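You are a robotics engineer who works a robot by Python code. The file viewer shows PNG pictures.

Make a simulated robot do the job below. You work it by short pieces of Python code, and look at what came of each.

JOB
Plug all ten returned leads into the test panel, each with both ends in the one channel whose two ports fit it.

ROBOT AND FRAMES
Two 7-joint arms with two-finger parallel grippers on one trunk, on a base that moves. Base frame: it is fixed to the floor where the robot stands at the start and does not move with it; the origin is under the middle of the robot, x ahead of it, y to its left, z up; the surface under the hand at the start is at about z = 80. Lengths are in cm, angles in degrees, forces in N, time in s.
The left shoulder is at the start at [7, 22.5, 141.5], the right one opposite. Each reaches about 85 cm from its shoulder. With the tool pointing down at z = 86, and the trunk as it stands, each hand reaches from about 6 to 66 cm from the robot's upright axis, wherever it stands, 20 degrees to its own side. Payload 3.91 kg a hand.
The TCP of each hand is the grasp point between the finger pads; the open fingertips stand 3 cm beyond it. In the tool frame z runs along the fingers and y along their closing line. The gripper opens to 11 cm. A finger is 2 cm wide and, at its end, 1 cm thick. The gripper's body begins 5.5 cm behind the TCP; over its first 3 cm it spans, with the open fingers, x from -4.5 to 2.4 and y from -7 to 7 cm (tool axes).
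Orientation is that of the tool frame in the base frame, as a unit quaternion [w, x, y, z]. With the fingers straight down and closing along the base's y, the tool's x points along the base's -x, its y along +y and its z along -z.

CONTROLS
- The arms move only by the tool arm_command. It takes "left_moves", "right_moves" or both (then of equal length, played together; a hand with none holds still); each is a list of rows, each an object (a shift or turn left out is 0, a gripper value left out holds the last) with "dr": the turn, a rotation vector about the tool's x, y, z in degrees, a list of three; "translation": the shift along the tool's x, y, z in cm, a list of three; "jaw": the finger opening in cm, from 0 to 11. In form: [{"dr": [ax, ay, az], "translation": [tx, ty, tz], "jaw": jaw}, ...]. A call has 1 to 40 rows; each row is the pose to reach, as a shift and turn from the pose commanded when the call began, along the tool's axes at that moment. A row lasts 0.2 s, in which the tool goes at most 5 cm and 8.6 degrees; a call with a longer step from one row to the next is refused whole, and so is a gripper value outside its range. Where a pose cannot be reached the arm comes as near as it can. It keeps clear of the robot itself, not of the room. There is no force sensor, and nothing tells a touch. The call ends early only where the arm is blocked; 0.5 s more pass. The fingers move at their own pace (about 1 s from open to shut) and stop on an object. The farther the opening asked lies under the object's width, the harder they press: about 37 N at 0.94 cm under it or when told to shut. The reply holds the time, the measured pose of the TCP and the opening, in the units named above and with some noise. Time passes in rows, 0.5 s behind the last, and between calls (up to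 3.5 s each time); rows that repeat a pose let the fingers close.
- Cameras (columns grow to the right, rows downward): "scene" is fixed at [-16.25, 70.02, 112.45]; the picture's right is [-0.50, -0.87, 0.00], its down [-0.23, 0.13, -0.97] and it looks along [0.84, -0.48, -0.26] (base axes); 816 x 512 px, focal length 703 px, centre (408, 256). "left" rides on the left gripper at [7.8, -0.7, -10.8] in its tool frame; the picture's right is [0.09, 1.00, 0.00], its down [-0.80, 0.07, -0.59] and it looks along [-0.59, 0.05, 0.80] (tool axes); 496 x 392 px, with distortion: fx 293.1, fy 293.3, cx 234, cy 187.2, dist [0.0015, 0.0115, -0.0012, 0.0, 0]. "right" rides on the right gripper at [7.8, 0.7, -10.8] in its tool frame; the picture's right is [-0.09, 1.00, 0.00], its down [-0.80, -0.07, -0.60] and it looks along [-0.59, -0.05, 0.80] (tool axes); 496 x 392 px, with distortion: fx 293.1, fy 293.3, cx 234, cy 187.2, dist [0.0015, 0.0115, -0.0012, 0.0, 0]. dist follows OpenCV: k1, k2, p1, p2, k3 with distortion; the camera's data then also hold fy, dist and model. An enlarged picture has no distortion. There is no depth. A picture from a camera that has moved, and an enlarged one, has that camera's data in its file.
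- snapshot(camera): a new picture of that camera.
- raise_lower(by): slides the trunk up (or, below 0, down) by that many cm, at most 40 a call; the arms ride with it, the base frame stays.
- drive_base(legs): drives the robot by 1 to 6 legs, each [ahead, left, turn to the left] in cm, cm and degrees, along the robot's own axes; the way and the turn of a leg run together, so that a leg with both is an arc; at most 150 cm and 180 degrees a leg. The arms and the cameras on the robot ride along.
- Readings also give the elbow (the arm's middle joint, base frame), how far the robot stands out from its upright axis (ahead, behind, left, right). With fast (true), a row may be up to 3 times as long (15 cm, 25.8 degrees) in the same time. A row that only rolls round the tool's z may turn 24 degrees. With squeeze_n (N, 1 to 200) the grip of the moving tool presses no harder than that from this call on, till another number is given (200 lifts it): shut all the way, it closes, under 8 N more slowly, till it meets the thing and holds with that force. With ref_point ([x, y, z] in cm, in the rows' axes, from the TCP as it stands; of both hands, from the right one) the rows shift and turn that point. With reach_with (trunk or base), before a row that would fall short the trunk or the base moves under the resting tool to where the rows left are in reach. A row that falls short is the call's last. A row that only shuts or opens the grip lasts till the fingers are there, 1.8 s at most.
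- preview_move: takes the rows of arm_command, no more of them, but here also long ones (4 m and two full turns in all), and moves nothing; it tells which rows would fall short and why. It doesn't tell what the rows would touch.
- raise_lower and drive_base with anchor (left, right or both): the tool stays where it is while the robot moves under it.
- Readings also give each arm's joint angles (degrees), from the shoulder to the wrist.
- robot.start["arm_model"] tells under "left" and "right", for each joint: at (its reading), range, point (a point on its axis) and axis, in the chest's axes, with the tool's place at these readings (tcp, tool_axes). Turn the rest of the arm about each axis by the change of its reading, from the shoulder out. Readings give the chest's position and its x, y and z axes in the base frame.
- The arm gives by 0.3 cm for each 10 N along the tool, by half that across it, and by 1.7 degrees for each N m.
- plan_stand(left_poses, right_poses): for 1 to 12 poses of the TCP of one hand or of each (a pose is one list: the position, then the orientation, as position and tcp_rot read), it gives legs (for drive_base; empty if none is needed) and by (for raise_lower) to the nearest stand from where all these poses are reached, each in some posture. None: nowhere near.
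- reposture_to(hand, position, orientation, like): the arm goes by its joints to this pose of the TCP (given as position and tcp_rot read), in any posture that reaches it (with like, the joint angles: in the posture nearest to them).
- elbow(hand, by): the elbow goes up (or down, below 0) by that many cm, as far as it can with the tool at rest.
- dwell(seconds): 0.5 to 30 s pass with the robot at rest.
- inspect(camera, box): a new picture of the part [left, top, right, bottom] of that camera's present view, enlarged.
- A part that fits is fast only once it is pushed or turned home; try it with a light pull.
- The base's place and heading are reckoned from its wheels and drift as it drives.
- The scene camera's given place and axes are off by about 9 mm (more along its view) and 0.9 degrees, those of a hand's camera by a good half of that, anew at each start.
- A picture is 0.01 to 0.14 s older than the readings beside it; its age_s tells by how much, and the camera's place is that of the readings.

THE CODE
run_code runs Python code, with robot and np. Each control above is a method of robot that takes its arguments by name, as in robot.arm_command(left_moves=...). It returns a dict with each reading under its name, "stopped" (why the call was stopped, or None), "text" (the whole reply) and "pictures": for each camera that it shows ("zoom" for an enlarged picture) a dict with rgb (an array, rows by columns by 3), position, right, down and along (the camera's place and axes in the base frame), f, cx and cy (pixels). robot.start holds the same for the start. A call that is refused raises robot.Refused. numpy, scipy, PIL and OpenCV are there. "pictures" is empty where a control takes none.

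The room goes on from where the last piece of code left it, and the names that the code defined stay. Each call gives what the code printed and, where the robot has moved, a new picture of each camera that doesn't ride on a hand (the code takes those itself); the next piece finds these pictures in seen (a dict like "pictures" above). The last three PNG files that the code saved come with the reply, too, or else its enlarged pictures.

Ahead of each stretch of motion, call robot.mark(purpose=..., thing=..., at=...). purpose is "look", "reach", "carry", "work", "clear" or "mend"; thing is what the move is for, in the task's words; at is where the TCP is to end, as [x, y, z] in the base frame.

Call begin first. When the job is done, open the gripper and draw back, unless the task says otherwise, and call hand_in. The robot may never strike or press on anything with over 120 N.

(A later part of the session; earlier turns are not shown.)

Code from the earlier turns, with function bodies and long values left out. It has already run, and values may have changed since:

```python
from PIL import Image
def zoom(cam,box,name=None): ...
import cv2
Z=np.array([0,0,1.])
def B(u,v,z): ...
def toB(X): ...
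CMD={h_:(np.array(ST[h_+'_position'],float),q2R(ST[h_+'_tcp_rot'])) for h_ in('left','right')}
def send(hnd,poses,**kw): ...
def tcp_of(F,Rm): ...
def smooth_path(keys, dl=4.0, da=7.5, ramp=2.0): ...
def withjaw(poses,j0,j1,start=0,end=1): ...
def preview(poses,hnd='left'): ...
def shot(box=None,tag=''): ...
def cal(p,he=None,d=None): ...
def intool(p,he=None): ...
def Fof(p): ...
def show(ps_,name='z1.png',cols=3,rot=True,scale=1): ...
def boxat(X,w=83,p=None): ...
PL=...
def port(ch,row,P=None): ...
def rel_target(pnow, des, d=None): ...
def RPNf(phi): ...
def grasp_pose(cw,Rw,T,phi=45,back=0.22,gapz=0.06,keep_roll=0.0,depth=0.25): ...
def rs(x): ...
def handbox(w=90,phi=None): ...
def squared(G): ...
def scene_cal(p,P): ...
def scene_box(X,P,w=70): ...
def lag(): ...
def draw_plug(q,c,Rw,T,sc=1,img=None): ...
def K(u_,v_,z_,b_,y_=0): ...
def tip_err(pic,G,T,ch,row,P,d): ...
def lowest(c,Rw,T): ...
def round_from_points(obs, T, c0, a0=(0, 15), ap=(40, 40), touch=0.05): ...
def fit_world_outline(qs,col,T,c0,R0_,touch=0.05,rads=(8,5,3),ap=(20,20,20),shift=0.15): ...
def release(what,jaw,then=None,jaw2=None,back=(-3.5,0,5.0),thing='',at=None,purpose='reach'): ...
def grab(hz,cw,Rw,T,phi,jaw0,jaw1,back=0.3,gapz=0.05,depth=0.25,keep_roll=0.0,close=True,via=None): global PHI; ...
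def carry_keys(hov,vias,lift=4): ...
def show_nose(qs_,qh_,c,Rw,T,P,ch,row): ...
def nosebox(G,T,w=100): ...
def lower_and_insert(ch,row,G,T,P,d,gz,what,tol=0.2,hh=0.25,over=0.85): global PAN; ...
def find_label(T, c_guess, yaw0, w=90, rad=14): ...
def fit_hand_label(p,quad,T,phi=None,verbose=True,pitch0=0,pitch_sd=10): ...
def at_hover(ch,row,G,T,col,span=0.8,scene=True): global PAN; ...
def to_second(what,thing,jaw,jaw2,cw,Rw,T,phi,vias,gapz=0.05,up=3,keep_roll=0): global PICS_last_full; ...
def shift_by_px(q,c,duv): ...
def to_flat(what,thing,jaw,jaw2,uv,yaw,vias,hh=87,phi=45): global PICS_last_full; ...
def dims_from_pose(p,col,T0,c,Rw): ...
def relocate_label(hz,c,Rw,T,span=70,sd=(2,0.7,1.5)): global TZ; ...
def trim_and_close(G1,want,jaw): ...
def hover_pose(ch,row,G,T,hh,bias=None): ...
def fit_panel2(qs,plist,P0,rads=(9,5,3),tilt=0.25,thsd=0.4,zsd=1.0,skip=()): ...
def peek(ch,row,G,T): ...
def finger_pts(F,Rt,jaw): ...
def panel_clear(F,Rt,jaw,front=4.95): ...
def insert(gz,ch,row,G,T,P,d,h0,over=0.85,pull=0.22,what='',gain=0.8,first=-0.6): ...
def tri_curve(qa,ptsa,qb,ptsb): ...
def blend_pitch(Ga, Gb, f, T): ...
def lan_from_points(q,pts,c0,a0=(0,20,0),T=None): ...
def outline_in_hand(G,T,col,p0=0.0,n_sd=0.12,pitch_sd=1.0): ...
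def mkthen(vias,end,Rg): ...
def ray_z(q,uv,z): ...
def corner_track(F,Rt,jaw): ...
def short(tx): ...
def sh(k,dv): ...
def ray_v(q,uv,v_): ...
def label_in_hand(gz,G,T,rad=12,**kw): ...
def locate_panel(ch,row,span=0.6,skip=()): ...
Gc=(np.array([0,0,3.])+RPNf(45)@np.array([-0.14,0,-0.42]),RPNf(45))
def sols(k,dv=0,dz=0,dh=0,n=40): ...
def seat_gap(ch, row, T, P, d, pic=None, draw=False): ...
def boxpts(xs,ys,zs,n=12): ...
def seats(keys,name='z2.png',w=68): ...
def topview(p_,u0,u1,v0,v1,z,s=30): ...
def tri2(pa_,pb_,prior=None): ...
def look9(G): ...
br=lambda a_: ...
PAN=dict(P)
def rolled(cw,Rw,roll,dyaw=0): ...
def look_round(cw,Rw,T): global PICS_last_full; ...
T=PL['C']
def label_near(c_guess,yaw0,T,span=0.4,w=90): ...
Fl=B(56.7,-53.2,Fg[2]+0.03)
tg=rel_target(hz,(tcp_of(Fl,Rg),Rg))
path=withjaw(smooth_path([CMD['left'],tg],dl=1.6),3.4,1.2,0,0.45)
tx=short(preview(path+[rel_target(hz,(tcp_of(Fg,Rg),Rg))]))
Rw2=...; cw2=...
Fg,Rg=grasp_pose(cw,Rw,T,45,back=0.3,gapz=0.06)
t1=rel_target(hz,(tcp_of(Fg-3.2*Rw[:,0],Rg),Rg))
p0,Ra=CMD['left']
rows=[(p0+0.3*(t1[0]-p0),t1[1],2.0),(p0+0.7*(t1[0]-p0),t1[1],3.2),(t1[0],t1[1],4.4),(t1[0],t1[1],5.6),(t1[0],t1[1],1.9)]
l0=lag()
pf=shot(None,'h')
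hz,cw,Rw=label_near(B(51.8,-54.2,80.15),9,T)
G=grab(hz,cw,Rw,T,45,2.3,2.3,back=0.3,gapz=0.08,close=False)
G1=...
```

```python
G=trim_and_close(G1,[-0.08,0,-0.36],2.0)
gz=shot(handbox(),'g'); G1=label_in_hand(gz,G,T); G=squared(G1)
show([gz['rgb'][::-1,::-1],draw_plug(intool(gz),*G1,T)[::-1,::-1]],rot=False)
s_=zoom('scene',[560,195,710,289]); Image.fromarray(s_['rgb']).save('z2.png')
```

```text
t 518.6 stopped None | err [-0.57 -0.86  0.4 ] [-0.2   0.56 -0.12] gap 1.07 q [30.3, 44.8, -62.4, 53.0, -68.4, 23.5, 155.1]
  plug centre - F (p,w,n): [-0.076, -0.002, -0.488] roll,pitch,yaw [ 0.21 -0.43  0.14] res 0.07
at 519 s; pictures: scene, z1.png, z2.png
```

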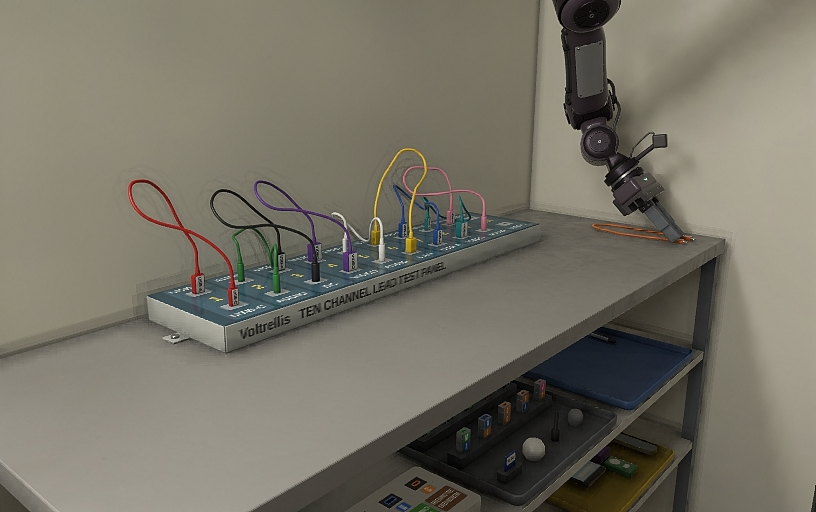

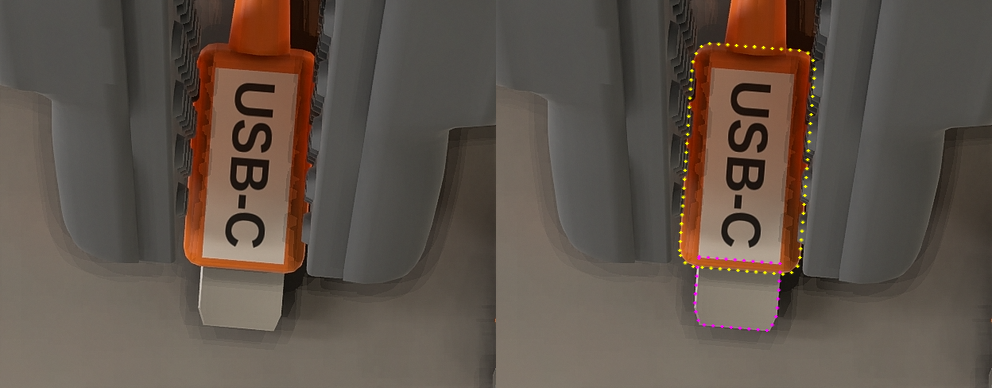

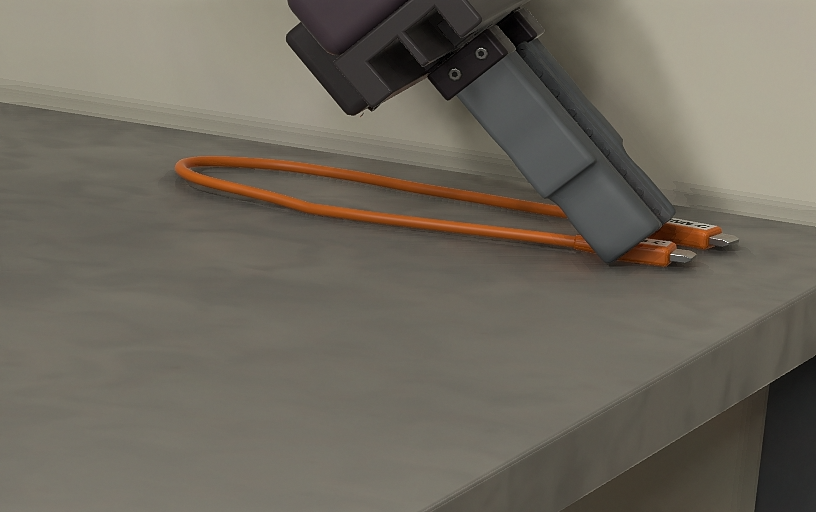

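```python
hov=hover_pose(10,1,G,T,0.9,bias=B(-0.8,-0.55,-0.05)); p0,Ra=CMD['left']
for keys in ([K(53.5,-42,89,-42,-8),K(56.5,-23,91,-22,-15),K(68,-30,92,18,-5),K(80,-33.3,88.5,42,0)],[K(54,-42,89,-38,-10),K(58,-26,91,-10,-12),K(69,-31,92,22,-4),K(80,-33.3,88.5,42,0)]):
    path=smooth_path([CMD['left'],(p0+3*Z,Ra)]+keys+[(hov[0]+1.2*Z,hov[1]),hov],dl=3.7,ramp=3); tx=short(preview(path)); print(len(path),tx,short(preview(path+[(hov[0]-2.6*Z,hov[1])])))
    if tx=='ok': break
if tx=='ok':
    robot.mark(purpose='carry',thing='orange USB-C lead, first plug',at=list(hov[0]))
    r=send('left',path)
    if r['left_finger_gap']>0.8: gz,P,d,G1,G2=at_hover(10,1,G,T,'orange',0.8)
```

```text
23 ok ok
t 523.6 stopped None | err [-0.28 -0.87  0.12] [-0.62  0.27  0.25] gap 1.07 q [4.9, 82.6, -72.1, 95.8, 0.6, -53.7, 146.9]
  camTCP err [-0.66 -0.7   0.05] [-0.56  0.21  0.17]
  panel {'th': 20.44, 'u0': 75.05, 'v0': 24.13, 'z': 83.33} tilt [ 0.24 -0.09] med 0.66 [(10, 1, 53), (10, 0, 41), (9, 0, 17), (8, 1, 22)]
  plug centre - F (p,w,n): [-0.078, -0.002, -0.492] roll,pitch,yaw [ 0.22 -0.81  0.16] res 0.05
  tip - port (u,v,z): 0.168 -0.205 1.060  turn about u,v,z [-0.38  0.68 -0.  ]
  nose fit (p,w,n,pitch,yaw) [ 0.01  0.01  0.02 -2.66 -0.  ] [39, 27, 26] centre-F [-0.1   0.01 -0.54]
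  tip - port (u,v,z): 0.137 -0.208 1.059  turn about u,v,z [-0.21  3.34  0.21]
at 524 s; pictures: scene, z1.png, z2.png
```

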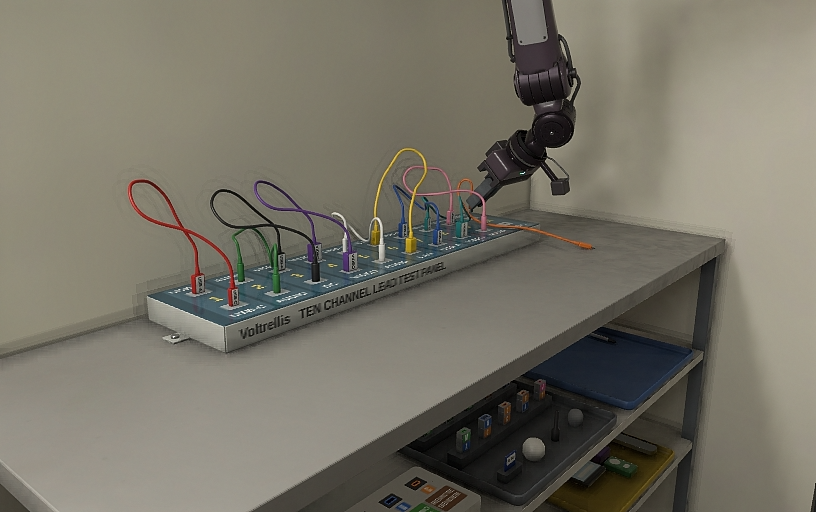

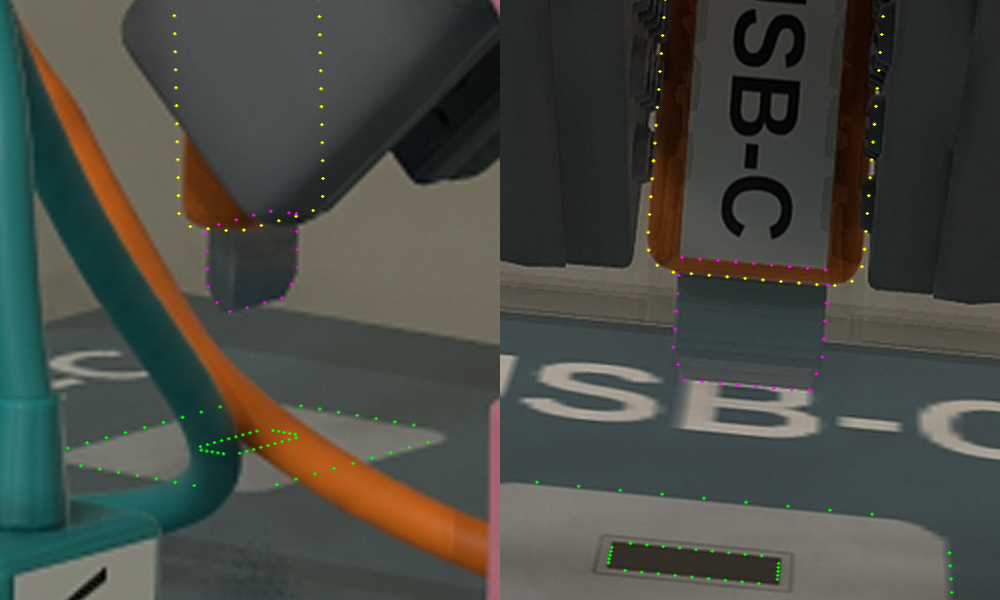

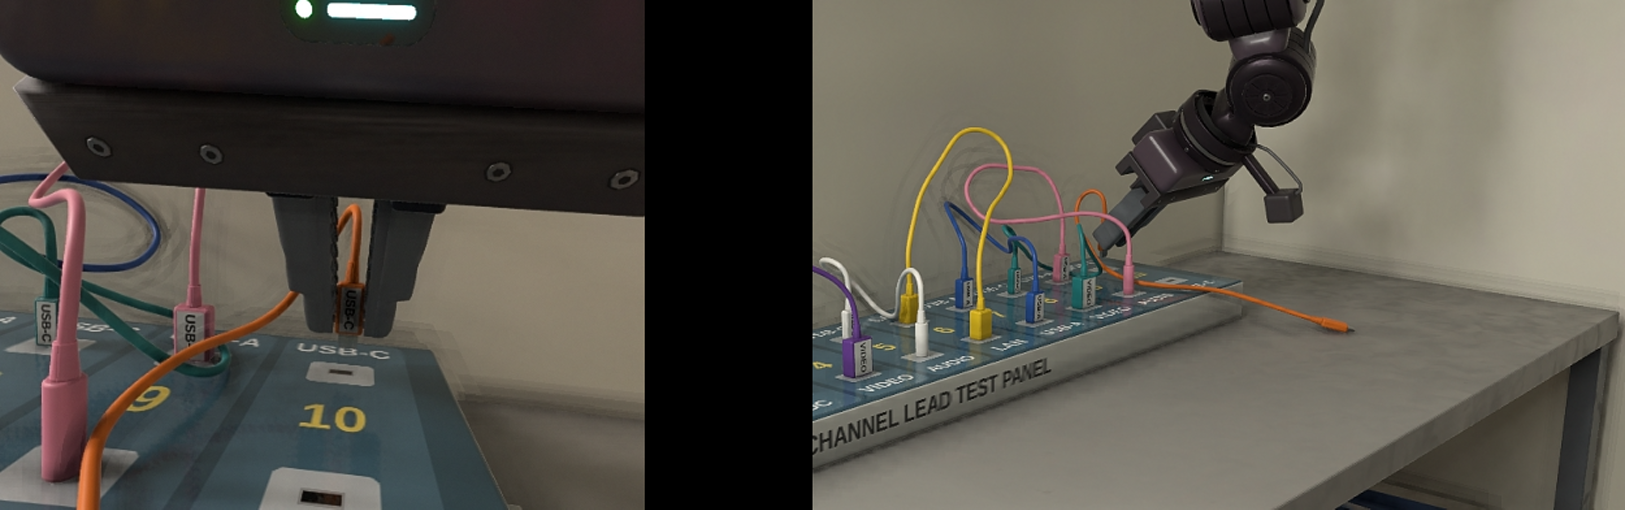

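```python
G=G1; DU=0.02
ok,info=lower_and_insert(10,1,G,T,P,d,gz,'orange USB-C lead, first plug',over=1.0); print(ok)
```

```text
correction [-0.23  0.2  -0.84]
t 524.3 stopped None | err [-0.29 -0.89 -0.04] [-0.19  0.51  0.05] gap 1.07 q [4.7, 80.9, -73.0, 94.3, 3.0, -54.4, 144.6]
  camTCP err [-0.89 -0.54  0.07] [-0.2   0.42 -0.03]
  panel {'th': 20.47, 'u0': 74.95, 'v0': 24.24, 'z': 83.42} tilt [ 0.23 -0.21] med 0.38 [(10, 1, 44), (10, 0, 26), (9, 1, 7), (9, 0, 9), (8, 1, 19)]
tip err [-0.13  0.03  0.2 ]
t 525.2 stopped None | err [-0.5  -0.76  0.35] [-0.33 -0.32  0.3 ] gap 1.07 q [4.5, 79.7, -73.0, 92.8, 4.2, -54.2, 144.5]
  lag change [-0.05  0.05  0.34]
  camTCP err [-0.84 -0.64  0.36] [-0.33 -0.15  0.34]
  panel {'th': 20.57, 'u0': 75.0, 'v0': 24.0, 'z': 83.31} tilt [0.2  0.06] med 0.76 [(10, 1, 18), (10, 0, 52), (9, 0, 23), (8, 1, 19)]
  tip [-0.08 -0.   -0.25]
t 526.1 stopped None | err [-0.45 -0.92  0.91] [-0.02 -1.15  0.49] gap 1.07 q [4.5, 78.1, -73.4, 91.0, 5.9, -54.6, 143.3]
  lag change [-0.05 -0.11  0.9 ]
  camTCP err [-0.81 -0.79  0.9 ] [-0.08 -0.97  0.47]
  panel {'th': 20.57, 'u0': 74.99, 'v0': 23.76, 'z': 83.39} tilt [ 0.17 -0.24] med 0.5 [(10, 1, 9), (10, 0, 48), (9, 0, 14), (8, 1, 14)]
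  pressed: tip [ 0.05  0.07 -0.7 ]
t 526.9 stopped None | err [-0.35 -0.8  -0.13] [-0.59  0.52  0.25] gap 1.07 q [4.1, 79.6, -72.7, 92.6, 3.8, -53.5, 144.7]
  lag change [ 0.07 -0.04 -0.25]
  camTCP err [-0.72 -0.73 -0.35] [-0.59  0.58  0.23]
  panel {'th': 20.44, 'u0': 74.93, 'v0': 23.99, 'z': 83.38} tilt [ 0.23 -0.43] med 0.79 [(10, 1, 10), (10, 0, 48), (9, 0, 15), (8, 1, 15)]
tip [ 0.19  0.1  -0.75] of -0.65
True
at 527 s; pictures: scene, z1.png
```

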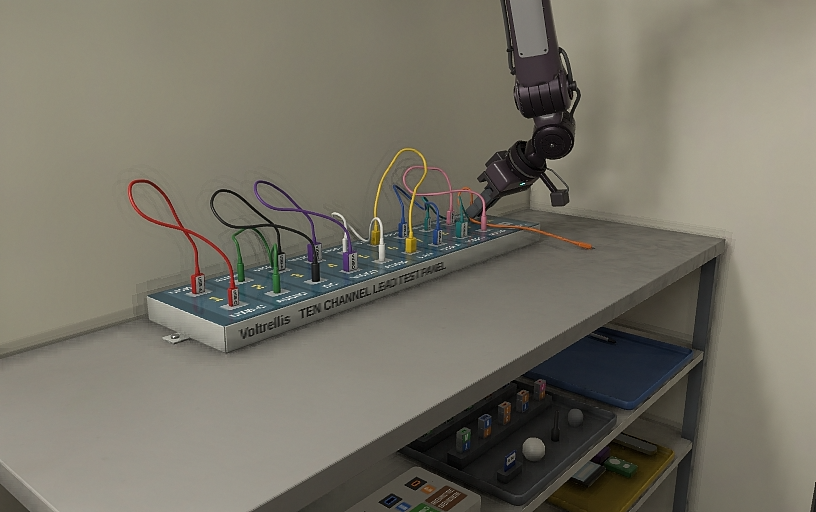

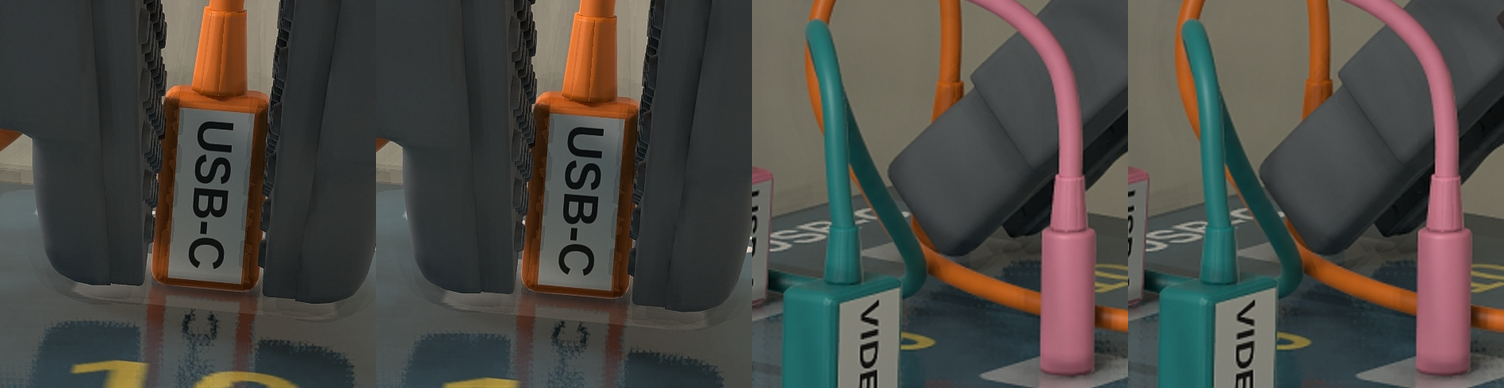

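```python
sA=zoom('scene',[584-34,245-21,584+34,245+21]); Image.fromarray(sA['rgb']).save('z1.png')
s2=zoom('scene',[440,170,610,276]); Image.fromarray(s2['rgb']).save('z2.png')
pf=shot(None,'h'); show([pf['rgb'][::-1,::-1]],'z3.png',rot=False,scale=1.6)
```

```text
at 527 s; pictures: z1.png, z2.png, z3.png
```

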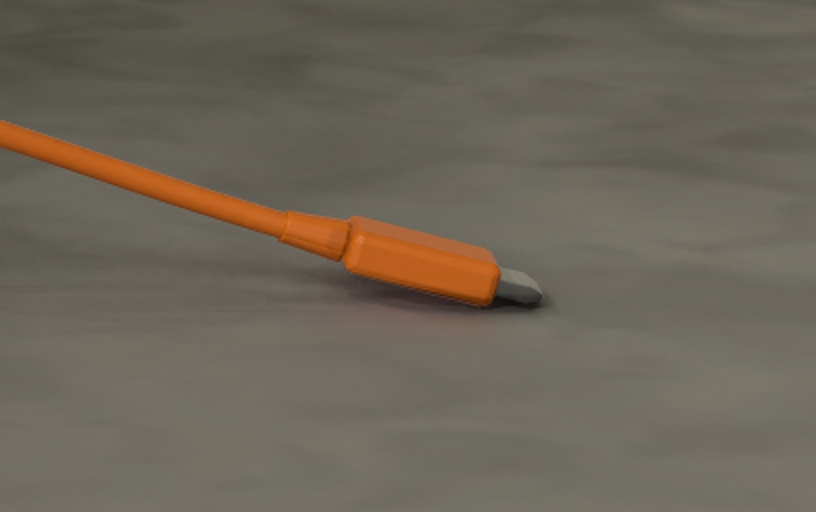

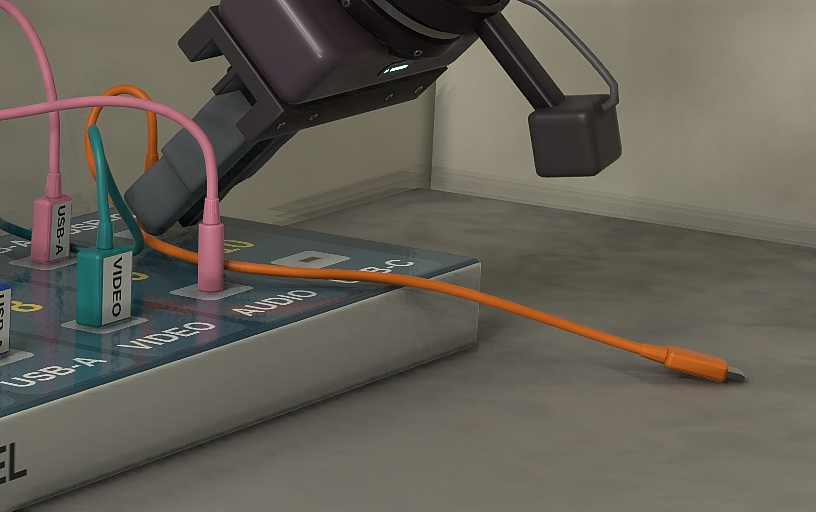

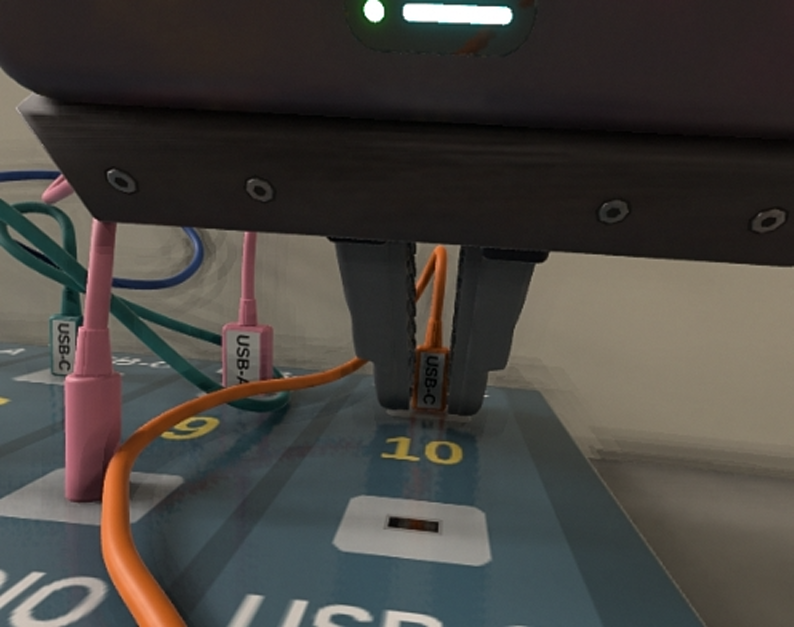

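```python
TZ=79.9; q=scene_cal(sA,PAN)
c0,R0_=round_from_points([(q,(541,294),(352,246))],T,B(61,-37,80.5),(38,13),ap=(5,40))
cw,Rw=fit_world_outline([q],'orange',T,c0,R0_,0.05,(8,5,3),(6,10,10))
Image.fromarray(draw_plug(q,cw,Rw,T)).save('z1.png')
Fg,Rg=grasp_pose(cw,Rw,T,45,back=0.3); Fh=Fg-2*Rg[:,2]+2.5*Z; print('F',toB(Fg),'wrist',toB(Fg-22*Rg[:,2]),'clear',panel_clear(Fg,Rg,2.6,4.6))
p0,Ra=CMD['left']; bias=B(-0.5,-0.85,0); hA0=hover_pose(10,0,Gc,T,0.8,bias=bias)
for i,keys in enumerate(([K(70,-36,92,30,-10),K(62,-41,87,-28,0)],[K(69,-35,91,20,-5),K(62,-39,87,-25,8)],[K(70,-36,91,28,0),K(63,-39,86.5,-15,10)],[K(68,-34,91,12,0),K(62,-36,87,-25,18)])):
    o=[]
    for pb in (B(0,0,0),B(0.5,0.5,0.3),B(-0.5,-0.5,0)):
        path=withjaw(smooth_path([(p0-0.15*Z,Ra),(p0-0.15*Z+B(-3.5,0,5),Ra)]+[(k[0]+pb,k[1]) for k in keys]+[(tcp_of(Fh,Rg)-bias+pb,Rg)]),2.2,2.6,0.3,1)
        o.append(short(preview(path))[:18])
    o.append(short(preview(path+[(tcp_of(Fg,Rg)-bias,Rg),(tcp_of(Fg,Rg)-bias+4*Z,Rg),K(67,-35,89,15,10),hA0])))
    print(i,len(path),o)
```

```text
init [ 62.33 -39.27  80.45] [38.39 13.76] 0.1
  plug [ 62.5  -39.41  80.45] yaw,pitch,roll [33.87 12.93 -0.37] sd [0.14 0.14 0.05 0.89 0.17 0.54] low 0.02 [(0, 'b', 73), (0, 'n', 19)] 0.18
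F [ 62.4  -39.48  80.56] wrist [ 72.1  -32.97  99.2 ] clear 2.927774123312119
0 19 ['ok', 'ok', 'ok', 'ok']
1 17 ['ok', 'ok', 'ok', 'ok']
2 16 ['row 9 the arm woul', 'row 9 joint 3, 7 a', 'row 9 the arm woul', "row 9 the arm would meet the robot's body"]
3 16 ['row 12 joint 3, 7 ', 'row 12 joint 3, 7 ', 'row 11 joint 3, 7 ', 'row 11 joint 3, 7 at its end ']
at 527 s; pictures: scene, z1.png
```

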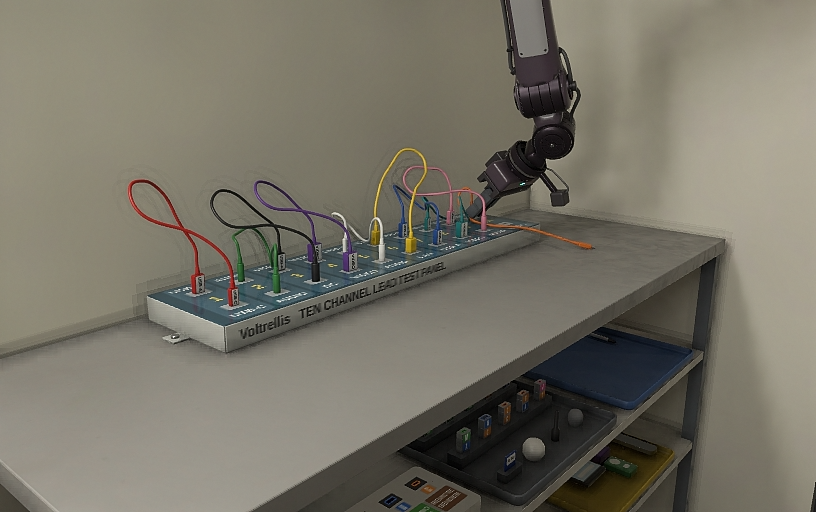

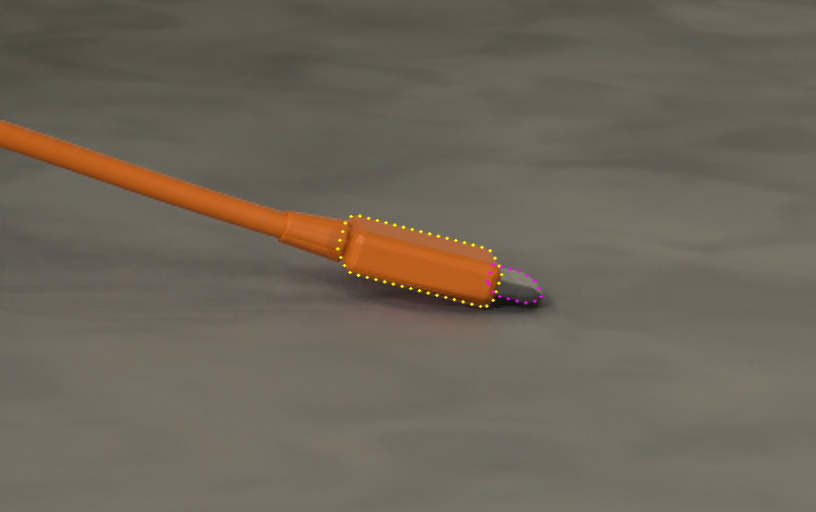

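```python
r=release('orange USB-C lead, first plug',2.1,[K(69,-35,91,20,-5),K(62,-39,87,-25,8),(tcp_of(Fh,Rg)-bias,Rg)],2.8,thing='orange USB-C lead, second plug',at=tcp_of(Fg,Rg))
if r: hz,sA=look_round(cw,Rw,T)
```

```text
t 528.2 stopped None | err [-0.51 -0.9  -0.12] [-0.11  0.39  0.06] gap 2.06 q [4.2, 79.3, -72.7, 92.5, 3.8, -54.1, 144.3]
t 532.4 stopped None | err [-0.25 -0.7   0.06] [-0.12  0.22  0.35] gap 2.79 q [-34.9, 67.3, -3.2, 83.7, -52.3, 17.8, 172.8]
at 532 s; pictures: scene, z1.png
```

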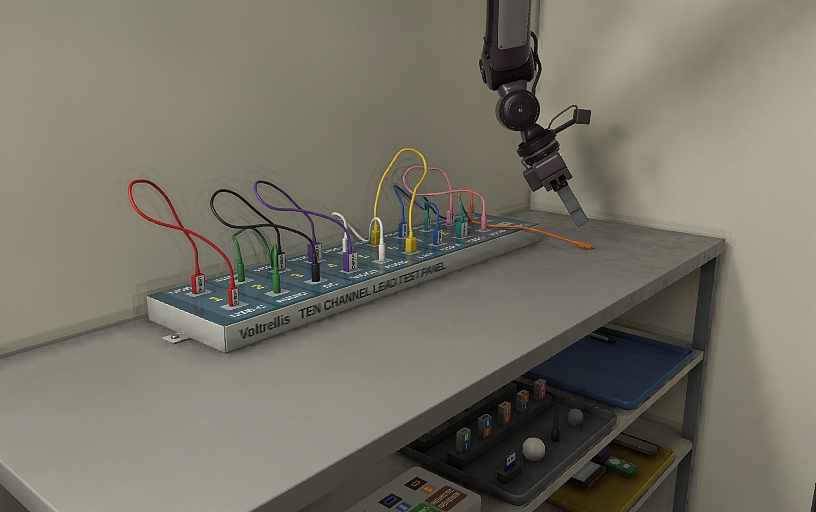

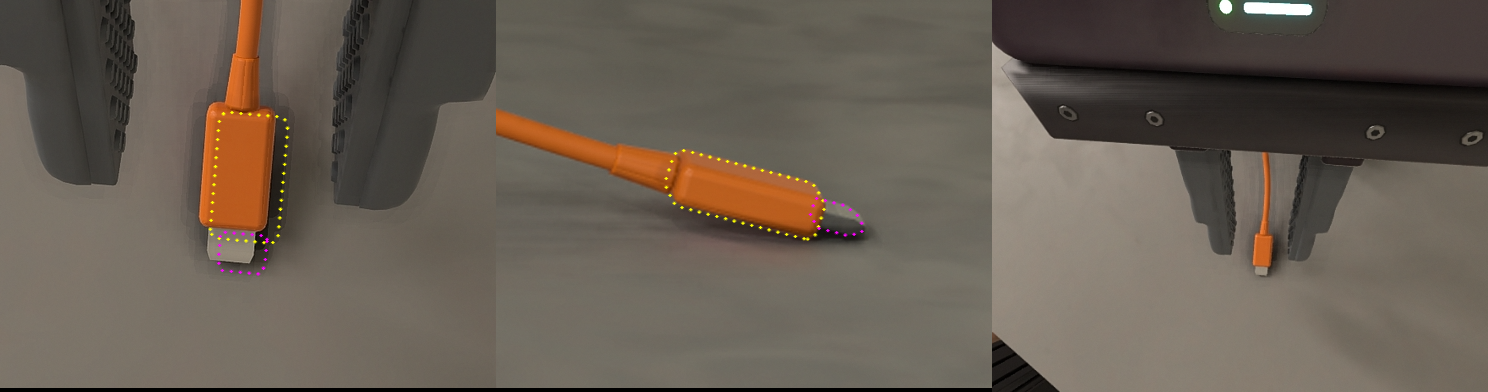

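```python
cg=shift_by_px(cal(hz),cw,(12,11)); TZ=79.92
hz=shot(boxat(cg+0.3*Rw[:,0],90),'h'); qh=cal(hz)
c1,R1=fit_world_outline([qh],'orange',T,cg,Rw,0.08,(8,5,3),(3,0.7,1))
img=draw_plug(qh,c1,R1,T)[::-1,::-1]
G=grab(hz,c1,R1,T,45,2.8,2.3,back=0.3,gapz=0.08,close=False)
if G is not None:
    gz=shot(nosebox(G,T,110),'g'); s_=zoom('scene',scene_box(c1,PAN,70))
    show([img,draw_plug(intool(gz),*G,T)[::-1,::-1],s_['rgb'][62:450,160:656]],rot=False)
```

```text
plug [ 62.52 -39.14  80.37] yaw,pitch,roll [34.09 11.76 -0.11] sd [0.   0.   0.05 0.09 0.54 0.65] low -0.06 [(0, 'b', 98), (0, 'n', 28)] 0.23
t 533.5 stopped None | err [-0.25 -1.05 -0.07] [-0.    0.17  0.12] gap 2.29 q [-21.9, 59.1, -11.2, 73.2, -57.0, 14.1, 164.5]
  expected (p,w,n) [-0.09  0.   -0.2 ] F [ 62.41 -39.21  80.55] wrist [ 72.4  -32.45  98.95]
at 533 s; pictures: scene, z1.png
```

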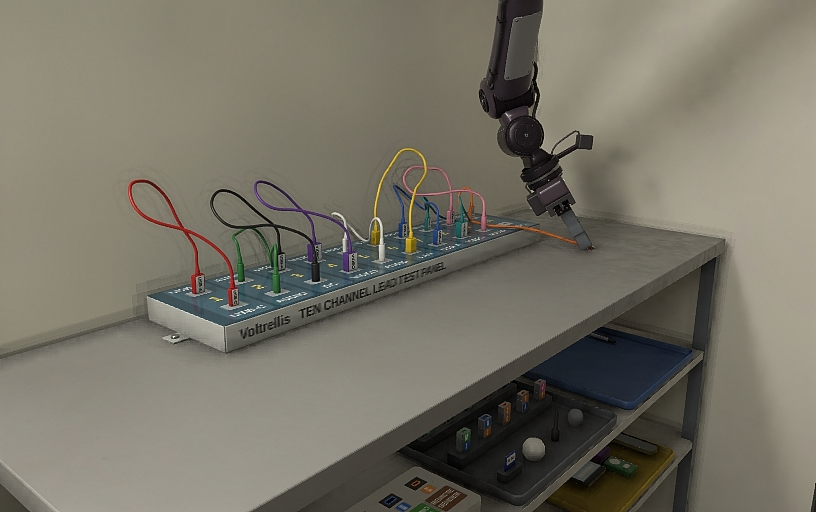

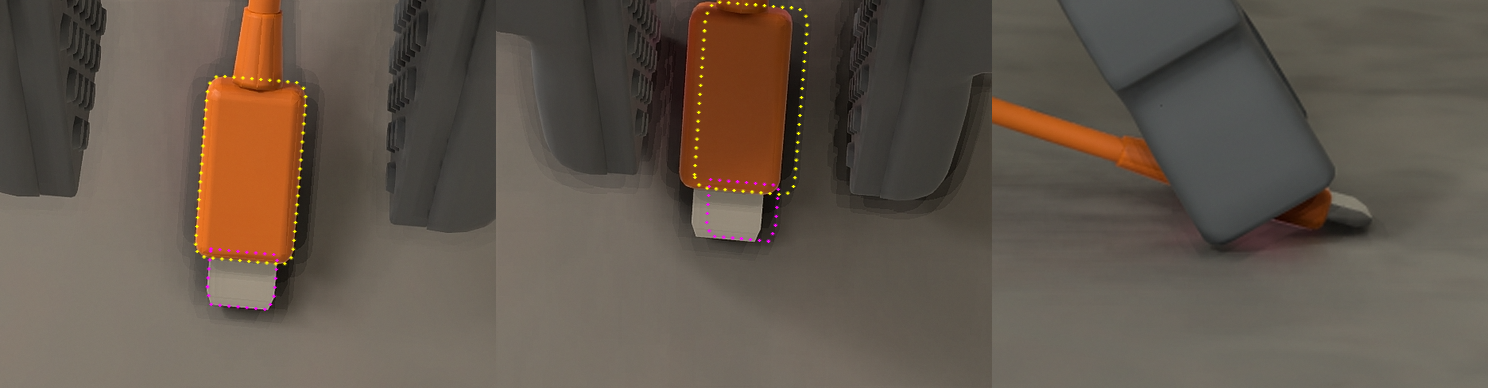

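```python
p0,Ra=CMD['left']; p1=p0+Ra@G[1]@np.array([0,-0.15,0])
send('left',[(p1,Ra,2.0),(p1,Ra,0)])
TN={k:v for k,v in T.items() if k not in('lL','lW')}
Gh=outline_in_hand(G,TN,'orange',0.0,n_sd=0.08,pitch_sd=0.7)
```

```text
t 534.1 stopped None | err [-0.24 -0.81 -0.05] [-0.45  0.64  0.3 ] gap 1.07 q [-22.0, 59.1, -11.2, 72.7, -57.2, 14.9, 164.1]
  in hand [ 0.04 -0.01 -0.04 -1.15  1.  ] [(0, 'b', 90), (0, 'n', 27)] 0.8 centre-F [-0.06 -0.01 -0.24]
at 534 s; pictures: scene, z3.png
```

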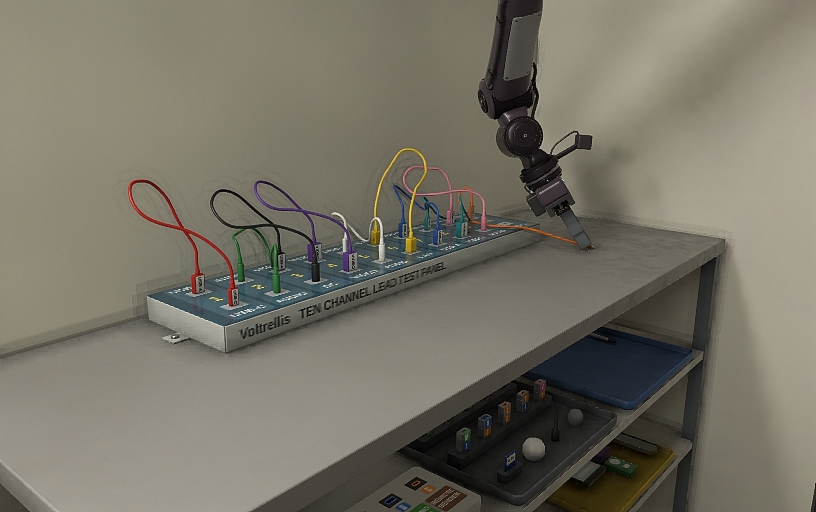

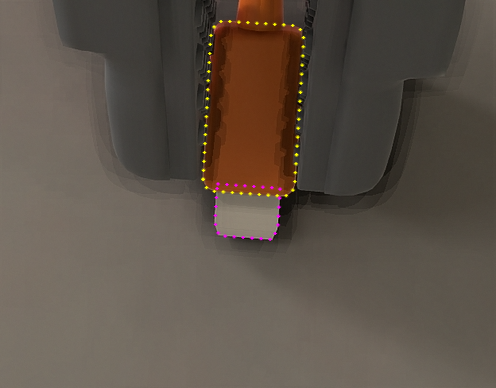

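```python
G=squared((Gh[0]*[1,0,1],Gh[1])); G=blend_pitch(G,(G[0],RPNf(45)),0.6,TN)
hov=hover_pose(10,0,G,TN,0.9,bias=B(-0.75,-0.7,0.0))
for vias in ([(63.5,-39,88.5,0.35),(70,-35.5,90.5,0.85)],[(64,-37,88,0.3),(70,-34,90,0.8)]):
    path=smooth_path(carry_keys(hov,vias,lift=3),dl=3.4,da=6.8,ramp=2.5)
    tx=short(preview(path)); tx2=short(preview(path+[(hov[0]-2.7*Z,hov[1])])); print(len(path),tx,tx2)
    if tx=='ok': break
if tx=='ok':
    robot.mark(purpose='carry',thing='orange USB-C lead, second plug',at=list(hov[0]))
    r=send('left',path)
    if r['left_finger_gap']>0.8: gz,P,d,G1,G2=at_hover(10,0,G,TN,'orange',0.8)
```

```text
16 ok ok
t 537.7 stopped None | err [-0.38 -1.04 -0.17] [-0.52  0.27  0.33] gap 1.07 q [-36.5, 71.7, -32.4, 103.8, 23.5, -61.4, 118.4]
  camTCP err [-0.67 -0.81 -0.08] [-0.59  0.26  0.25]
  panel {'th': 20.39, 'u0': 75.25, 'v0': 24.15, 'z': 83.39} tilt [ 0.3  -0.13] med 0.58 [(10, 0, 53), (9, 0, 25), (9, 1, 15), (8, 0, 22), (8, 1, 24)]
  nose fit (p,w,n,pitch,yaw) [ 0.02 -0.01  0.08 -0.86  0.03] [40, 29, 27] centre-F [-0.06 -0.01 -0.16]
  tip - port (u,v,z): -0.268 0.107 0.877  turn about u,v,z [-0.21  1.18  0.34]
at 538 s; pictures: scene, z1.png, z2.png
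```

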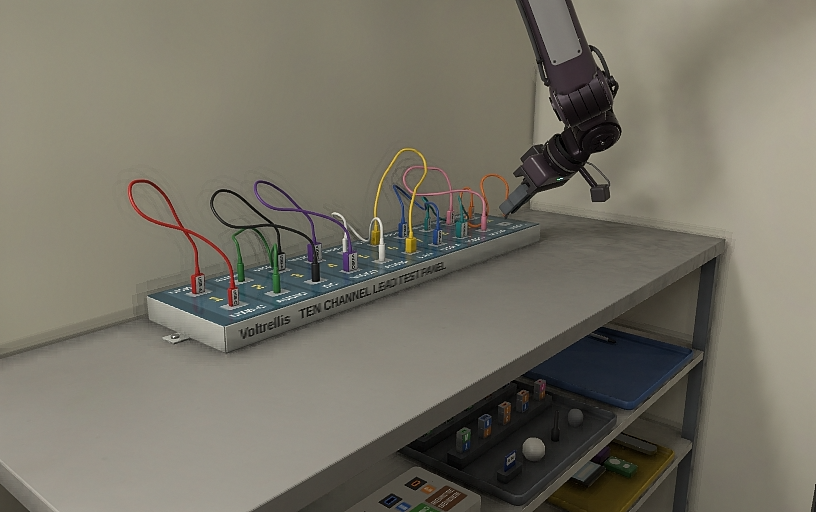

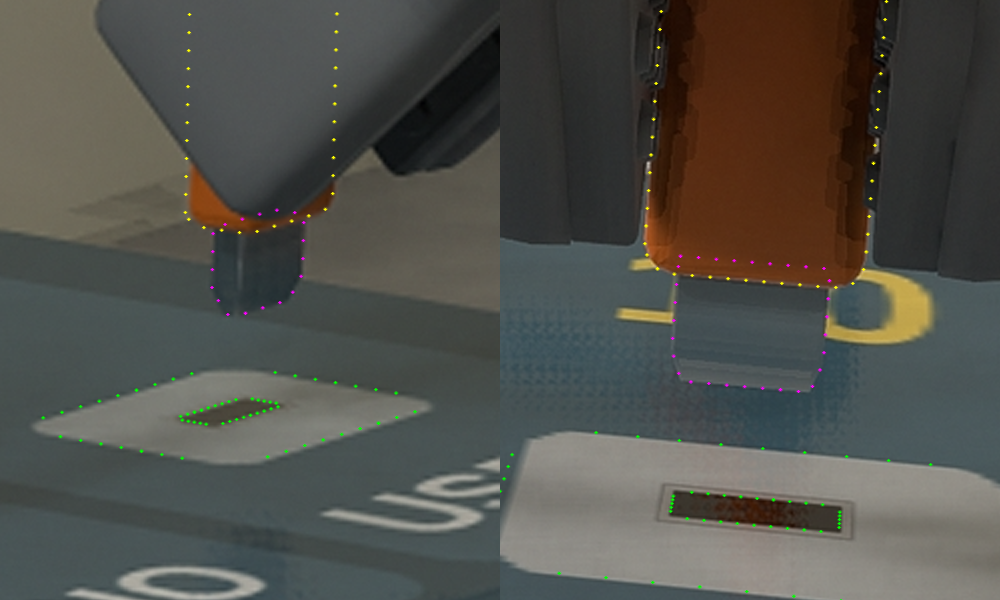

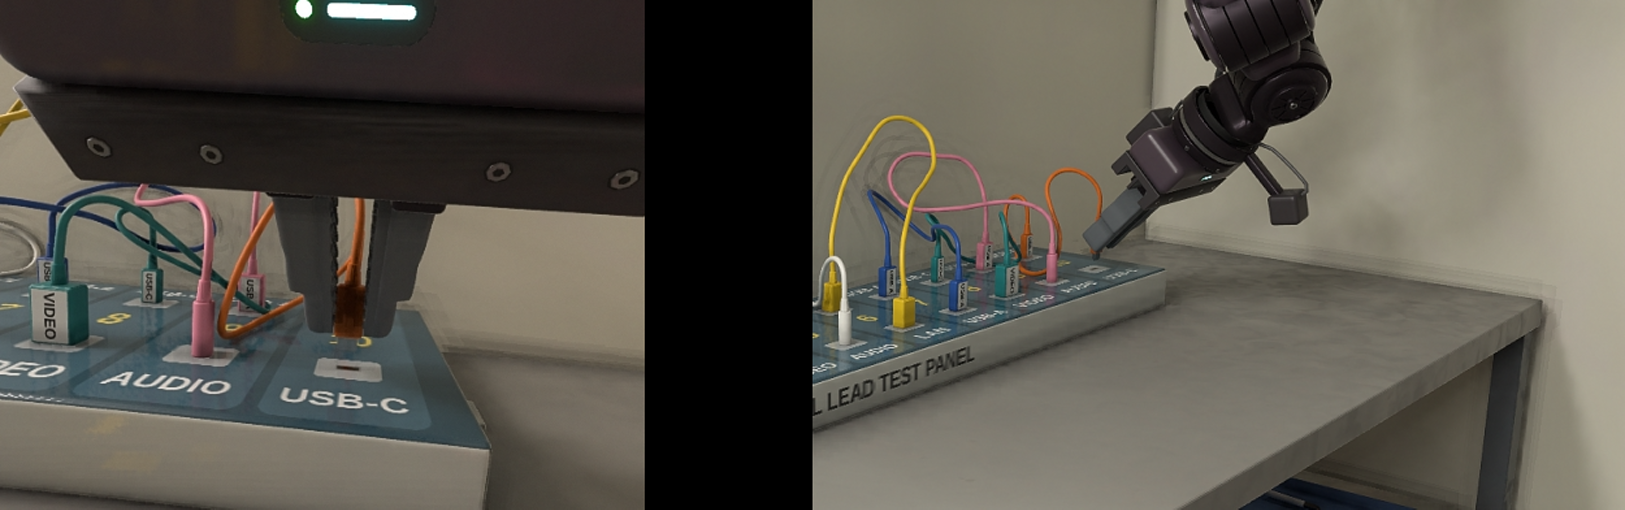

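```python
G=blend_pitch(G2,G1,0.6,TN); DU=0.0
ok,info=lower_and_insert(10,0,G,TN,P,d,gz,'orange USB-C lead, second plug',over=1.0); print(ok)
```

```text
correction [ 0.23 -0.1  -0.65]
t 539.2 stopped None | err [-0.43 -0.98 -0.28] [-0.5   0.32  0.17] gap 1.07 q [-34.0, 70.2, -35.4, 101.8, 26.4, -60.7, 115.4]
  camTCP err [-0.88 -0.56 -0.11] [-0.42  0.2   0.15]
  panel {'th': 20.31, 'u0': 74.96, 'v0': 24.35, 'z': 83.37} tilt [0.5  0.14] med 0.52 [(10, 0, 50), (9, 0, 20), (9, 1, 8), (8, 0, 22), (8, 1, 24)]
tip err [0.11 0.19 0.17]
t 540.2 stopped None | err [-0.4  -0.99  0.18] [0.04 0.   0.34] gap 1.07 q [-31.8, 68.7, -37.3, 100.4, 28.5, -60.9, 113.0]
  lag change [ 0.04 -0.1   0.36]
  camTCP err [-0.83 -0.74  0.15] [-0.02  0.05  0.3 ]
  panel {'th': 20.3, 'u0': 75.09, 'v0': 24.23, 'z': 83.27} tilt [ 0.26 -0.13] med 0.41 [(10, 0, 18), (9, 0, 25), (9, 1, 9), (8, 0, 21), (8, 1, 24)]
  tip [ 0.01 -0.01 -0.15]
t 541.0 stopped None | err [-0.47 -0.97  0.74] [ 0.28 -0.99  0.5 ] gap 1.08 q [-29.7, 66.8, -39.4, 98.3, 30.9, -60.4, 110.8]
  lag change [-0.   -0.01  0.94]
  camTCP err [-0.85 -0.62  0.75] [ 0.2  -0.98  0.45]
  panel {'th': 20.79, 'u0': 74.87, 'v0': 23.65, 'z': 83.32} tilt [ 0.07 -0.  ] med 0.31 [(10, 0, 13), (9, 0, 19), (9, 1, 11), (8, 0, 22), (8, 1, 24)]
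  pressed: tip [-0.03  0.01 -0.65]
t 541.7 stopped None | err [-0.37 -0.84 -0.41] [-0.31  0.72 -0.01] gap 1.05 q [-32.7, 68.4, -36.1, 100.3, 26.9, -60.1, 113.7]
  lag change [ 0.17  0.01 -0.19]
  camTCP err [-0.65 -0.65 -0.36] [-0.23  0.73  0.07]
  panel {'th': 20.61, 'u0': 75.04, 'v0': 23.82, 'z': 83.48} tilt [ 0.04 -0.41] med 0.28 [(10, 0, 14), (9, 0, 18), (9, 1, 13), (8, 0, 22), (8, 1, 24)]
tip [ 0.02  0.04 -0.66] of -0.65
True
at 542 s; pictures: scene, z1.png
```

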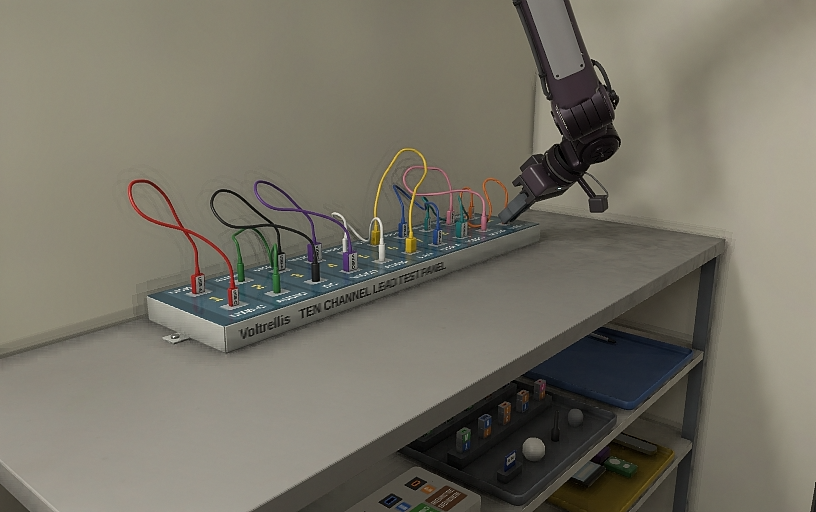

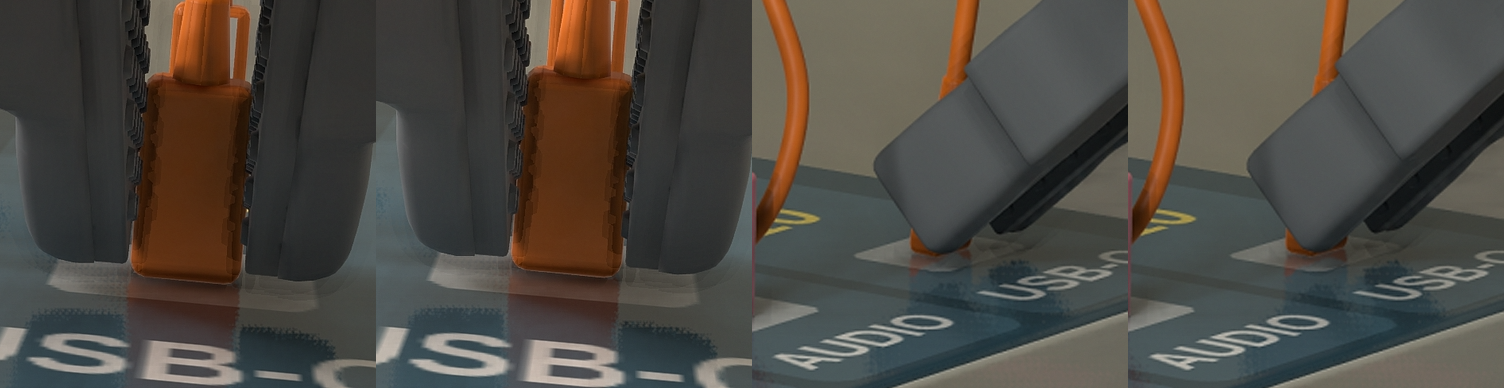

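```python
pf,P,d,qq,pl_=locate_panel(10,0,span=0.3,skip=[(10,0)])
for k,t_ in (((9,1),'A'),((8,0),'V'),((8,1),'C')):
    try: seat_gap(*k,PL[t_],P,d)
    except Exception as e_: print(k,e_)
ims=[]
for k in [(9,0),(9,1),(8,0),(8,1)]:
    im=np.ascontiguousarray(np.clip(shot(boxat(port(*k,P)+0.5*Z,83),'s')['rgb'][::-1,::-1]*1.3,0,255).astype(np.uint8)); cv2.putText(im,str(k),(4,20),cv2.FONT_HERSHEY_SIMPLEX,0.6,(255,255,0),2); ims.append(im)
show(ims,'z1.png',cols=2,rot=False,scale=1.3)
```

```text
camTCP err [-0.65 -0.65 -0.36] [-0.23  0.73  0.07]
  panel {'th': 20.6, 'u0': 75.04, 'v0': 23.83, 'z': 83.48} tilt [ 0.04 -0.41] med 0.26 [(10, 0, 14), (9, 0, 18), (9, 1, 11), (8, 0, 22), (8, 1, 24)]
  seat (9, 1) gap 0.007 side [0.   0.01] roll,pitch,yaw [1.1 1.  0.5] res 0.3
  seat (8, 0) gap 0.019 side [-0.01 -0.01] roll,pitch,yaw [ 1.  -0.1  0. ] res 0.2
  seat (8, 1) gap 0.008 side [ 0.01 -0.01] roll,pitch,yaw [-1.5  0.1 -0.6] res 0.2
at 542 s; pictures: z1.png
```

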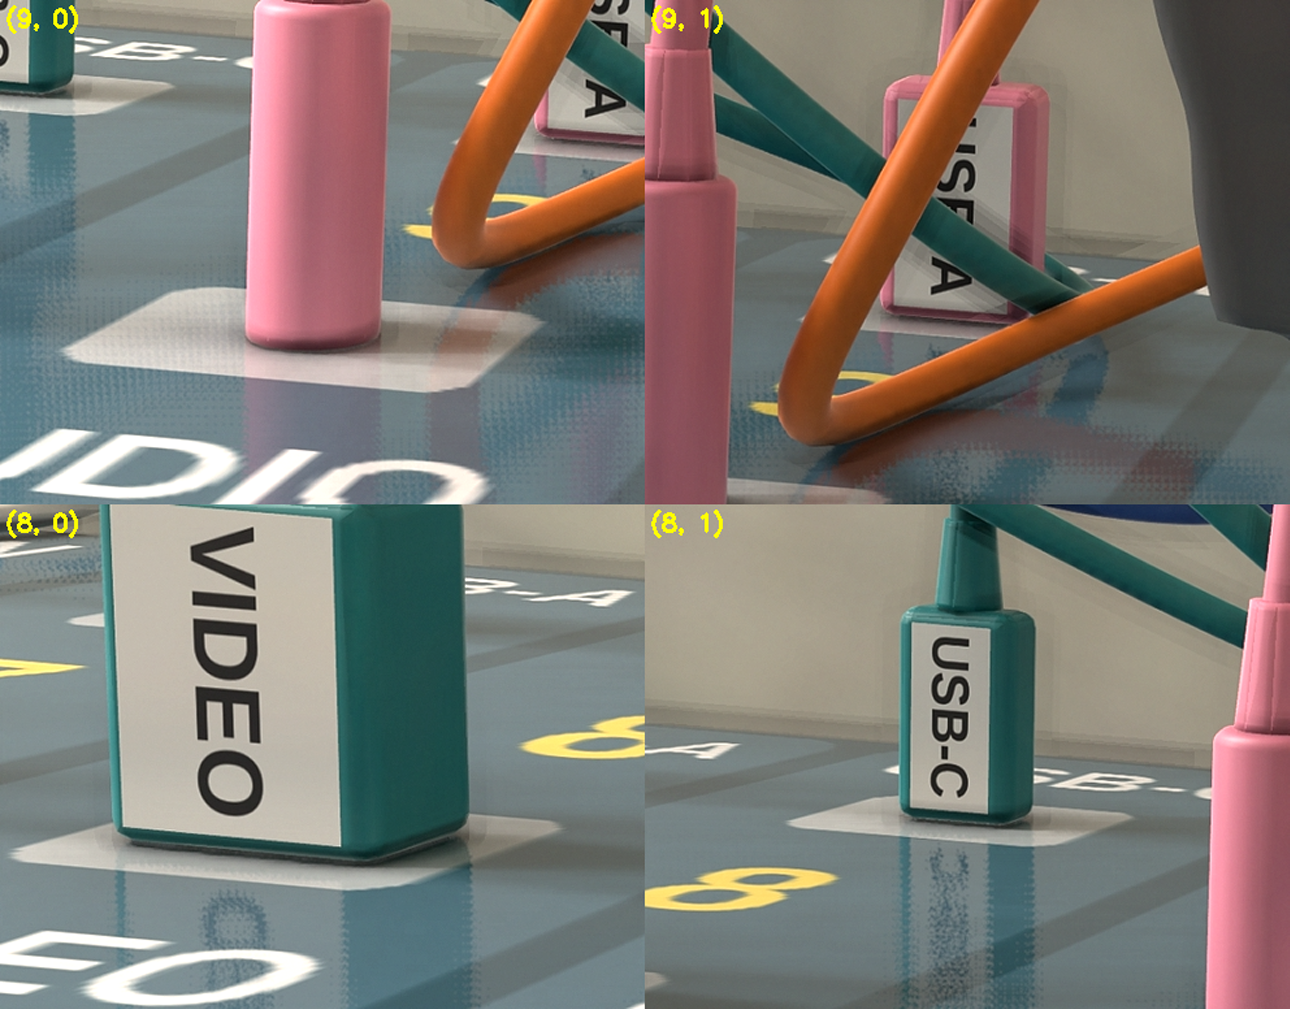

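```python
p0,Ra=CMD['left']; p0=p0-0.15*Z
for end in (K(62,-30,94,28,0),K(63,-30,94,20,0),K(64,-32,93,35,0)):
    keys=[(p0,Ra),(p0+B(-3.5,0,4.5),Ra),end]
    path=withjaw(smooth_path(keys,dl=3.6),2.2,11,0.45,0.95); tx=short(preview(path)); print(len(path),tx,[round(float(k[2]),1) for k in path])
    if tx=='ok': break
if tx=='ok':
    robot.mark(purpose='clear',thing='orange USB-C lead, second plug',at=list(end[0]))
    send('left',[(p0,Ra,2.2)]); send('left',path)
    pf=shot(None,'h'); PICS_last_full=pf; show([pf['rgb'][::-1,::-1]],'z1.png',rot=False,scale=2)
    seats([(c_,r_) for r_ in(1,0) for c_ in(1,2,3,4,5)],'z2.png'); seats([(c_,r_) for r_ in(1,0) for c_ in(6,7,8,9,10)],'z3.png')
```

```text
7 ok [2.2, 2.2, 2.2, 4.3, 6.9, 9.4, 11.0]
t 542.6 stopped None | err [-0.45 -0.86 -0.14] [-0.49  0.27  0.02] gap 2.18 q [-32.6, 68.4, -36.7, 100.2, 28.0, -59.8, 113.4]
t 544.5 stopped None | err [-0.58 -0.81 -0.27] [-0.22  0.34  0.14] gap 10.96 q [-39.0, 103.4, -39.0, 135.0, -8.3, -61.2, 171.6]
at 544 s; pictures: scene, z1.png, z2.png, z3.png
```

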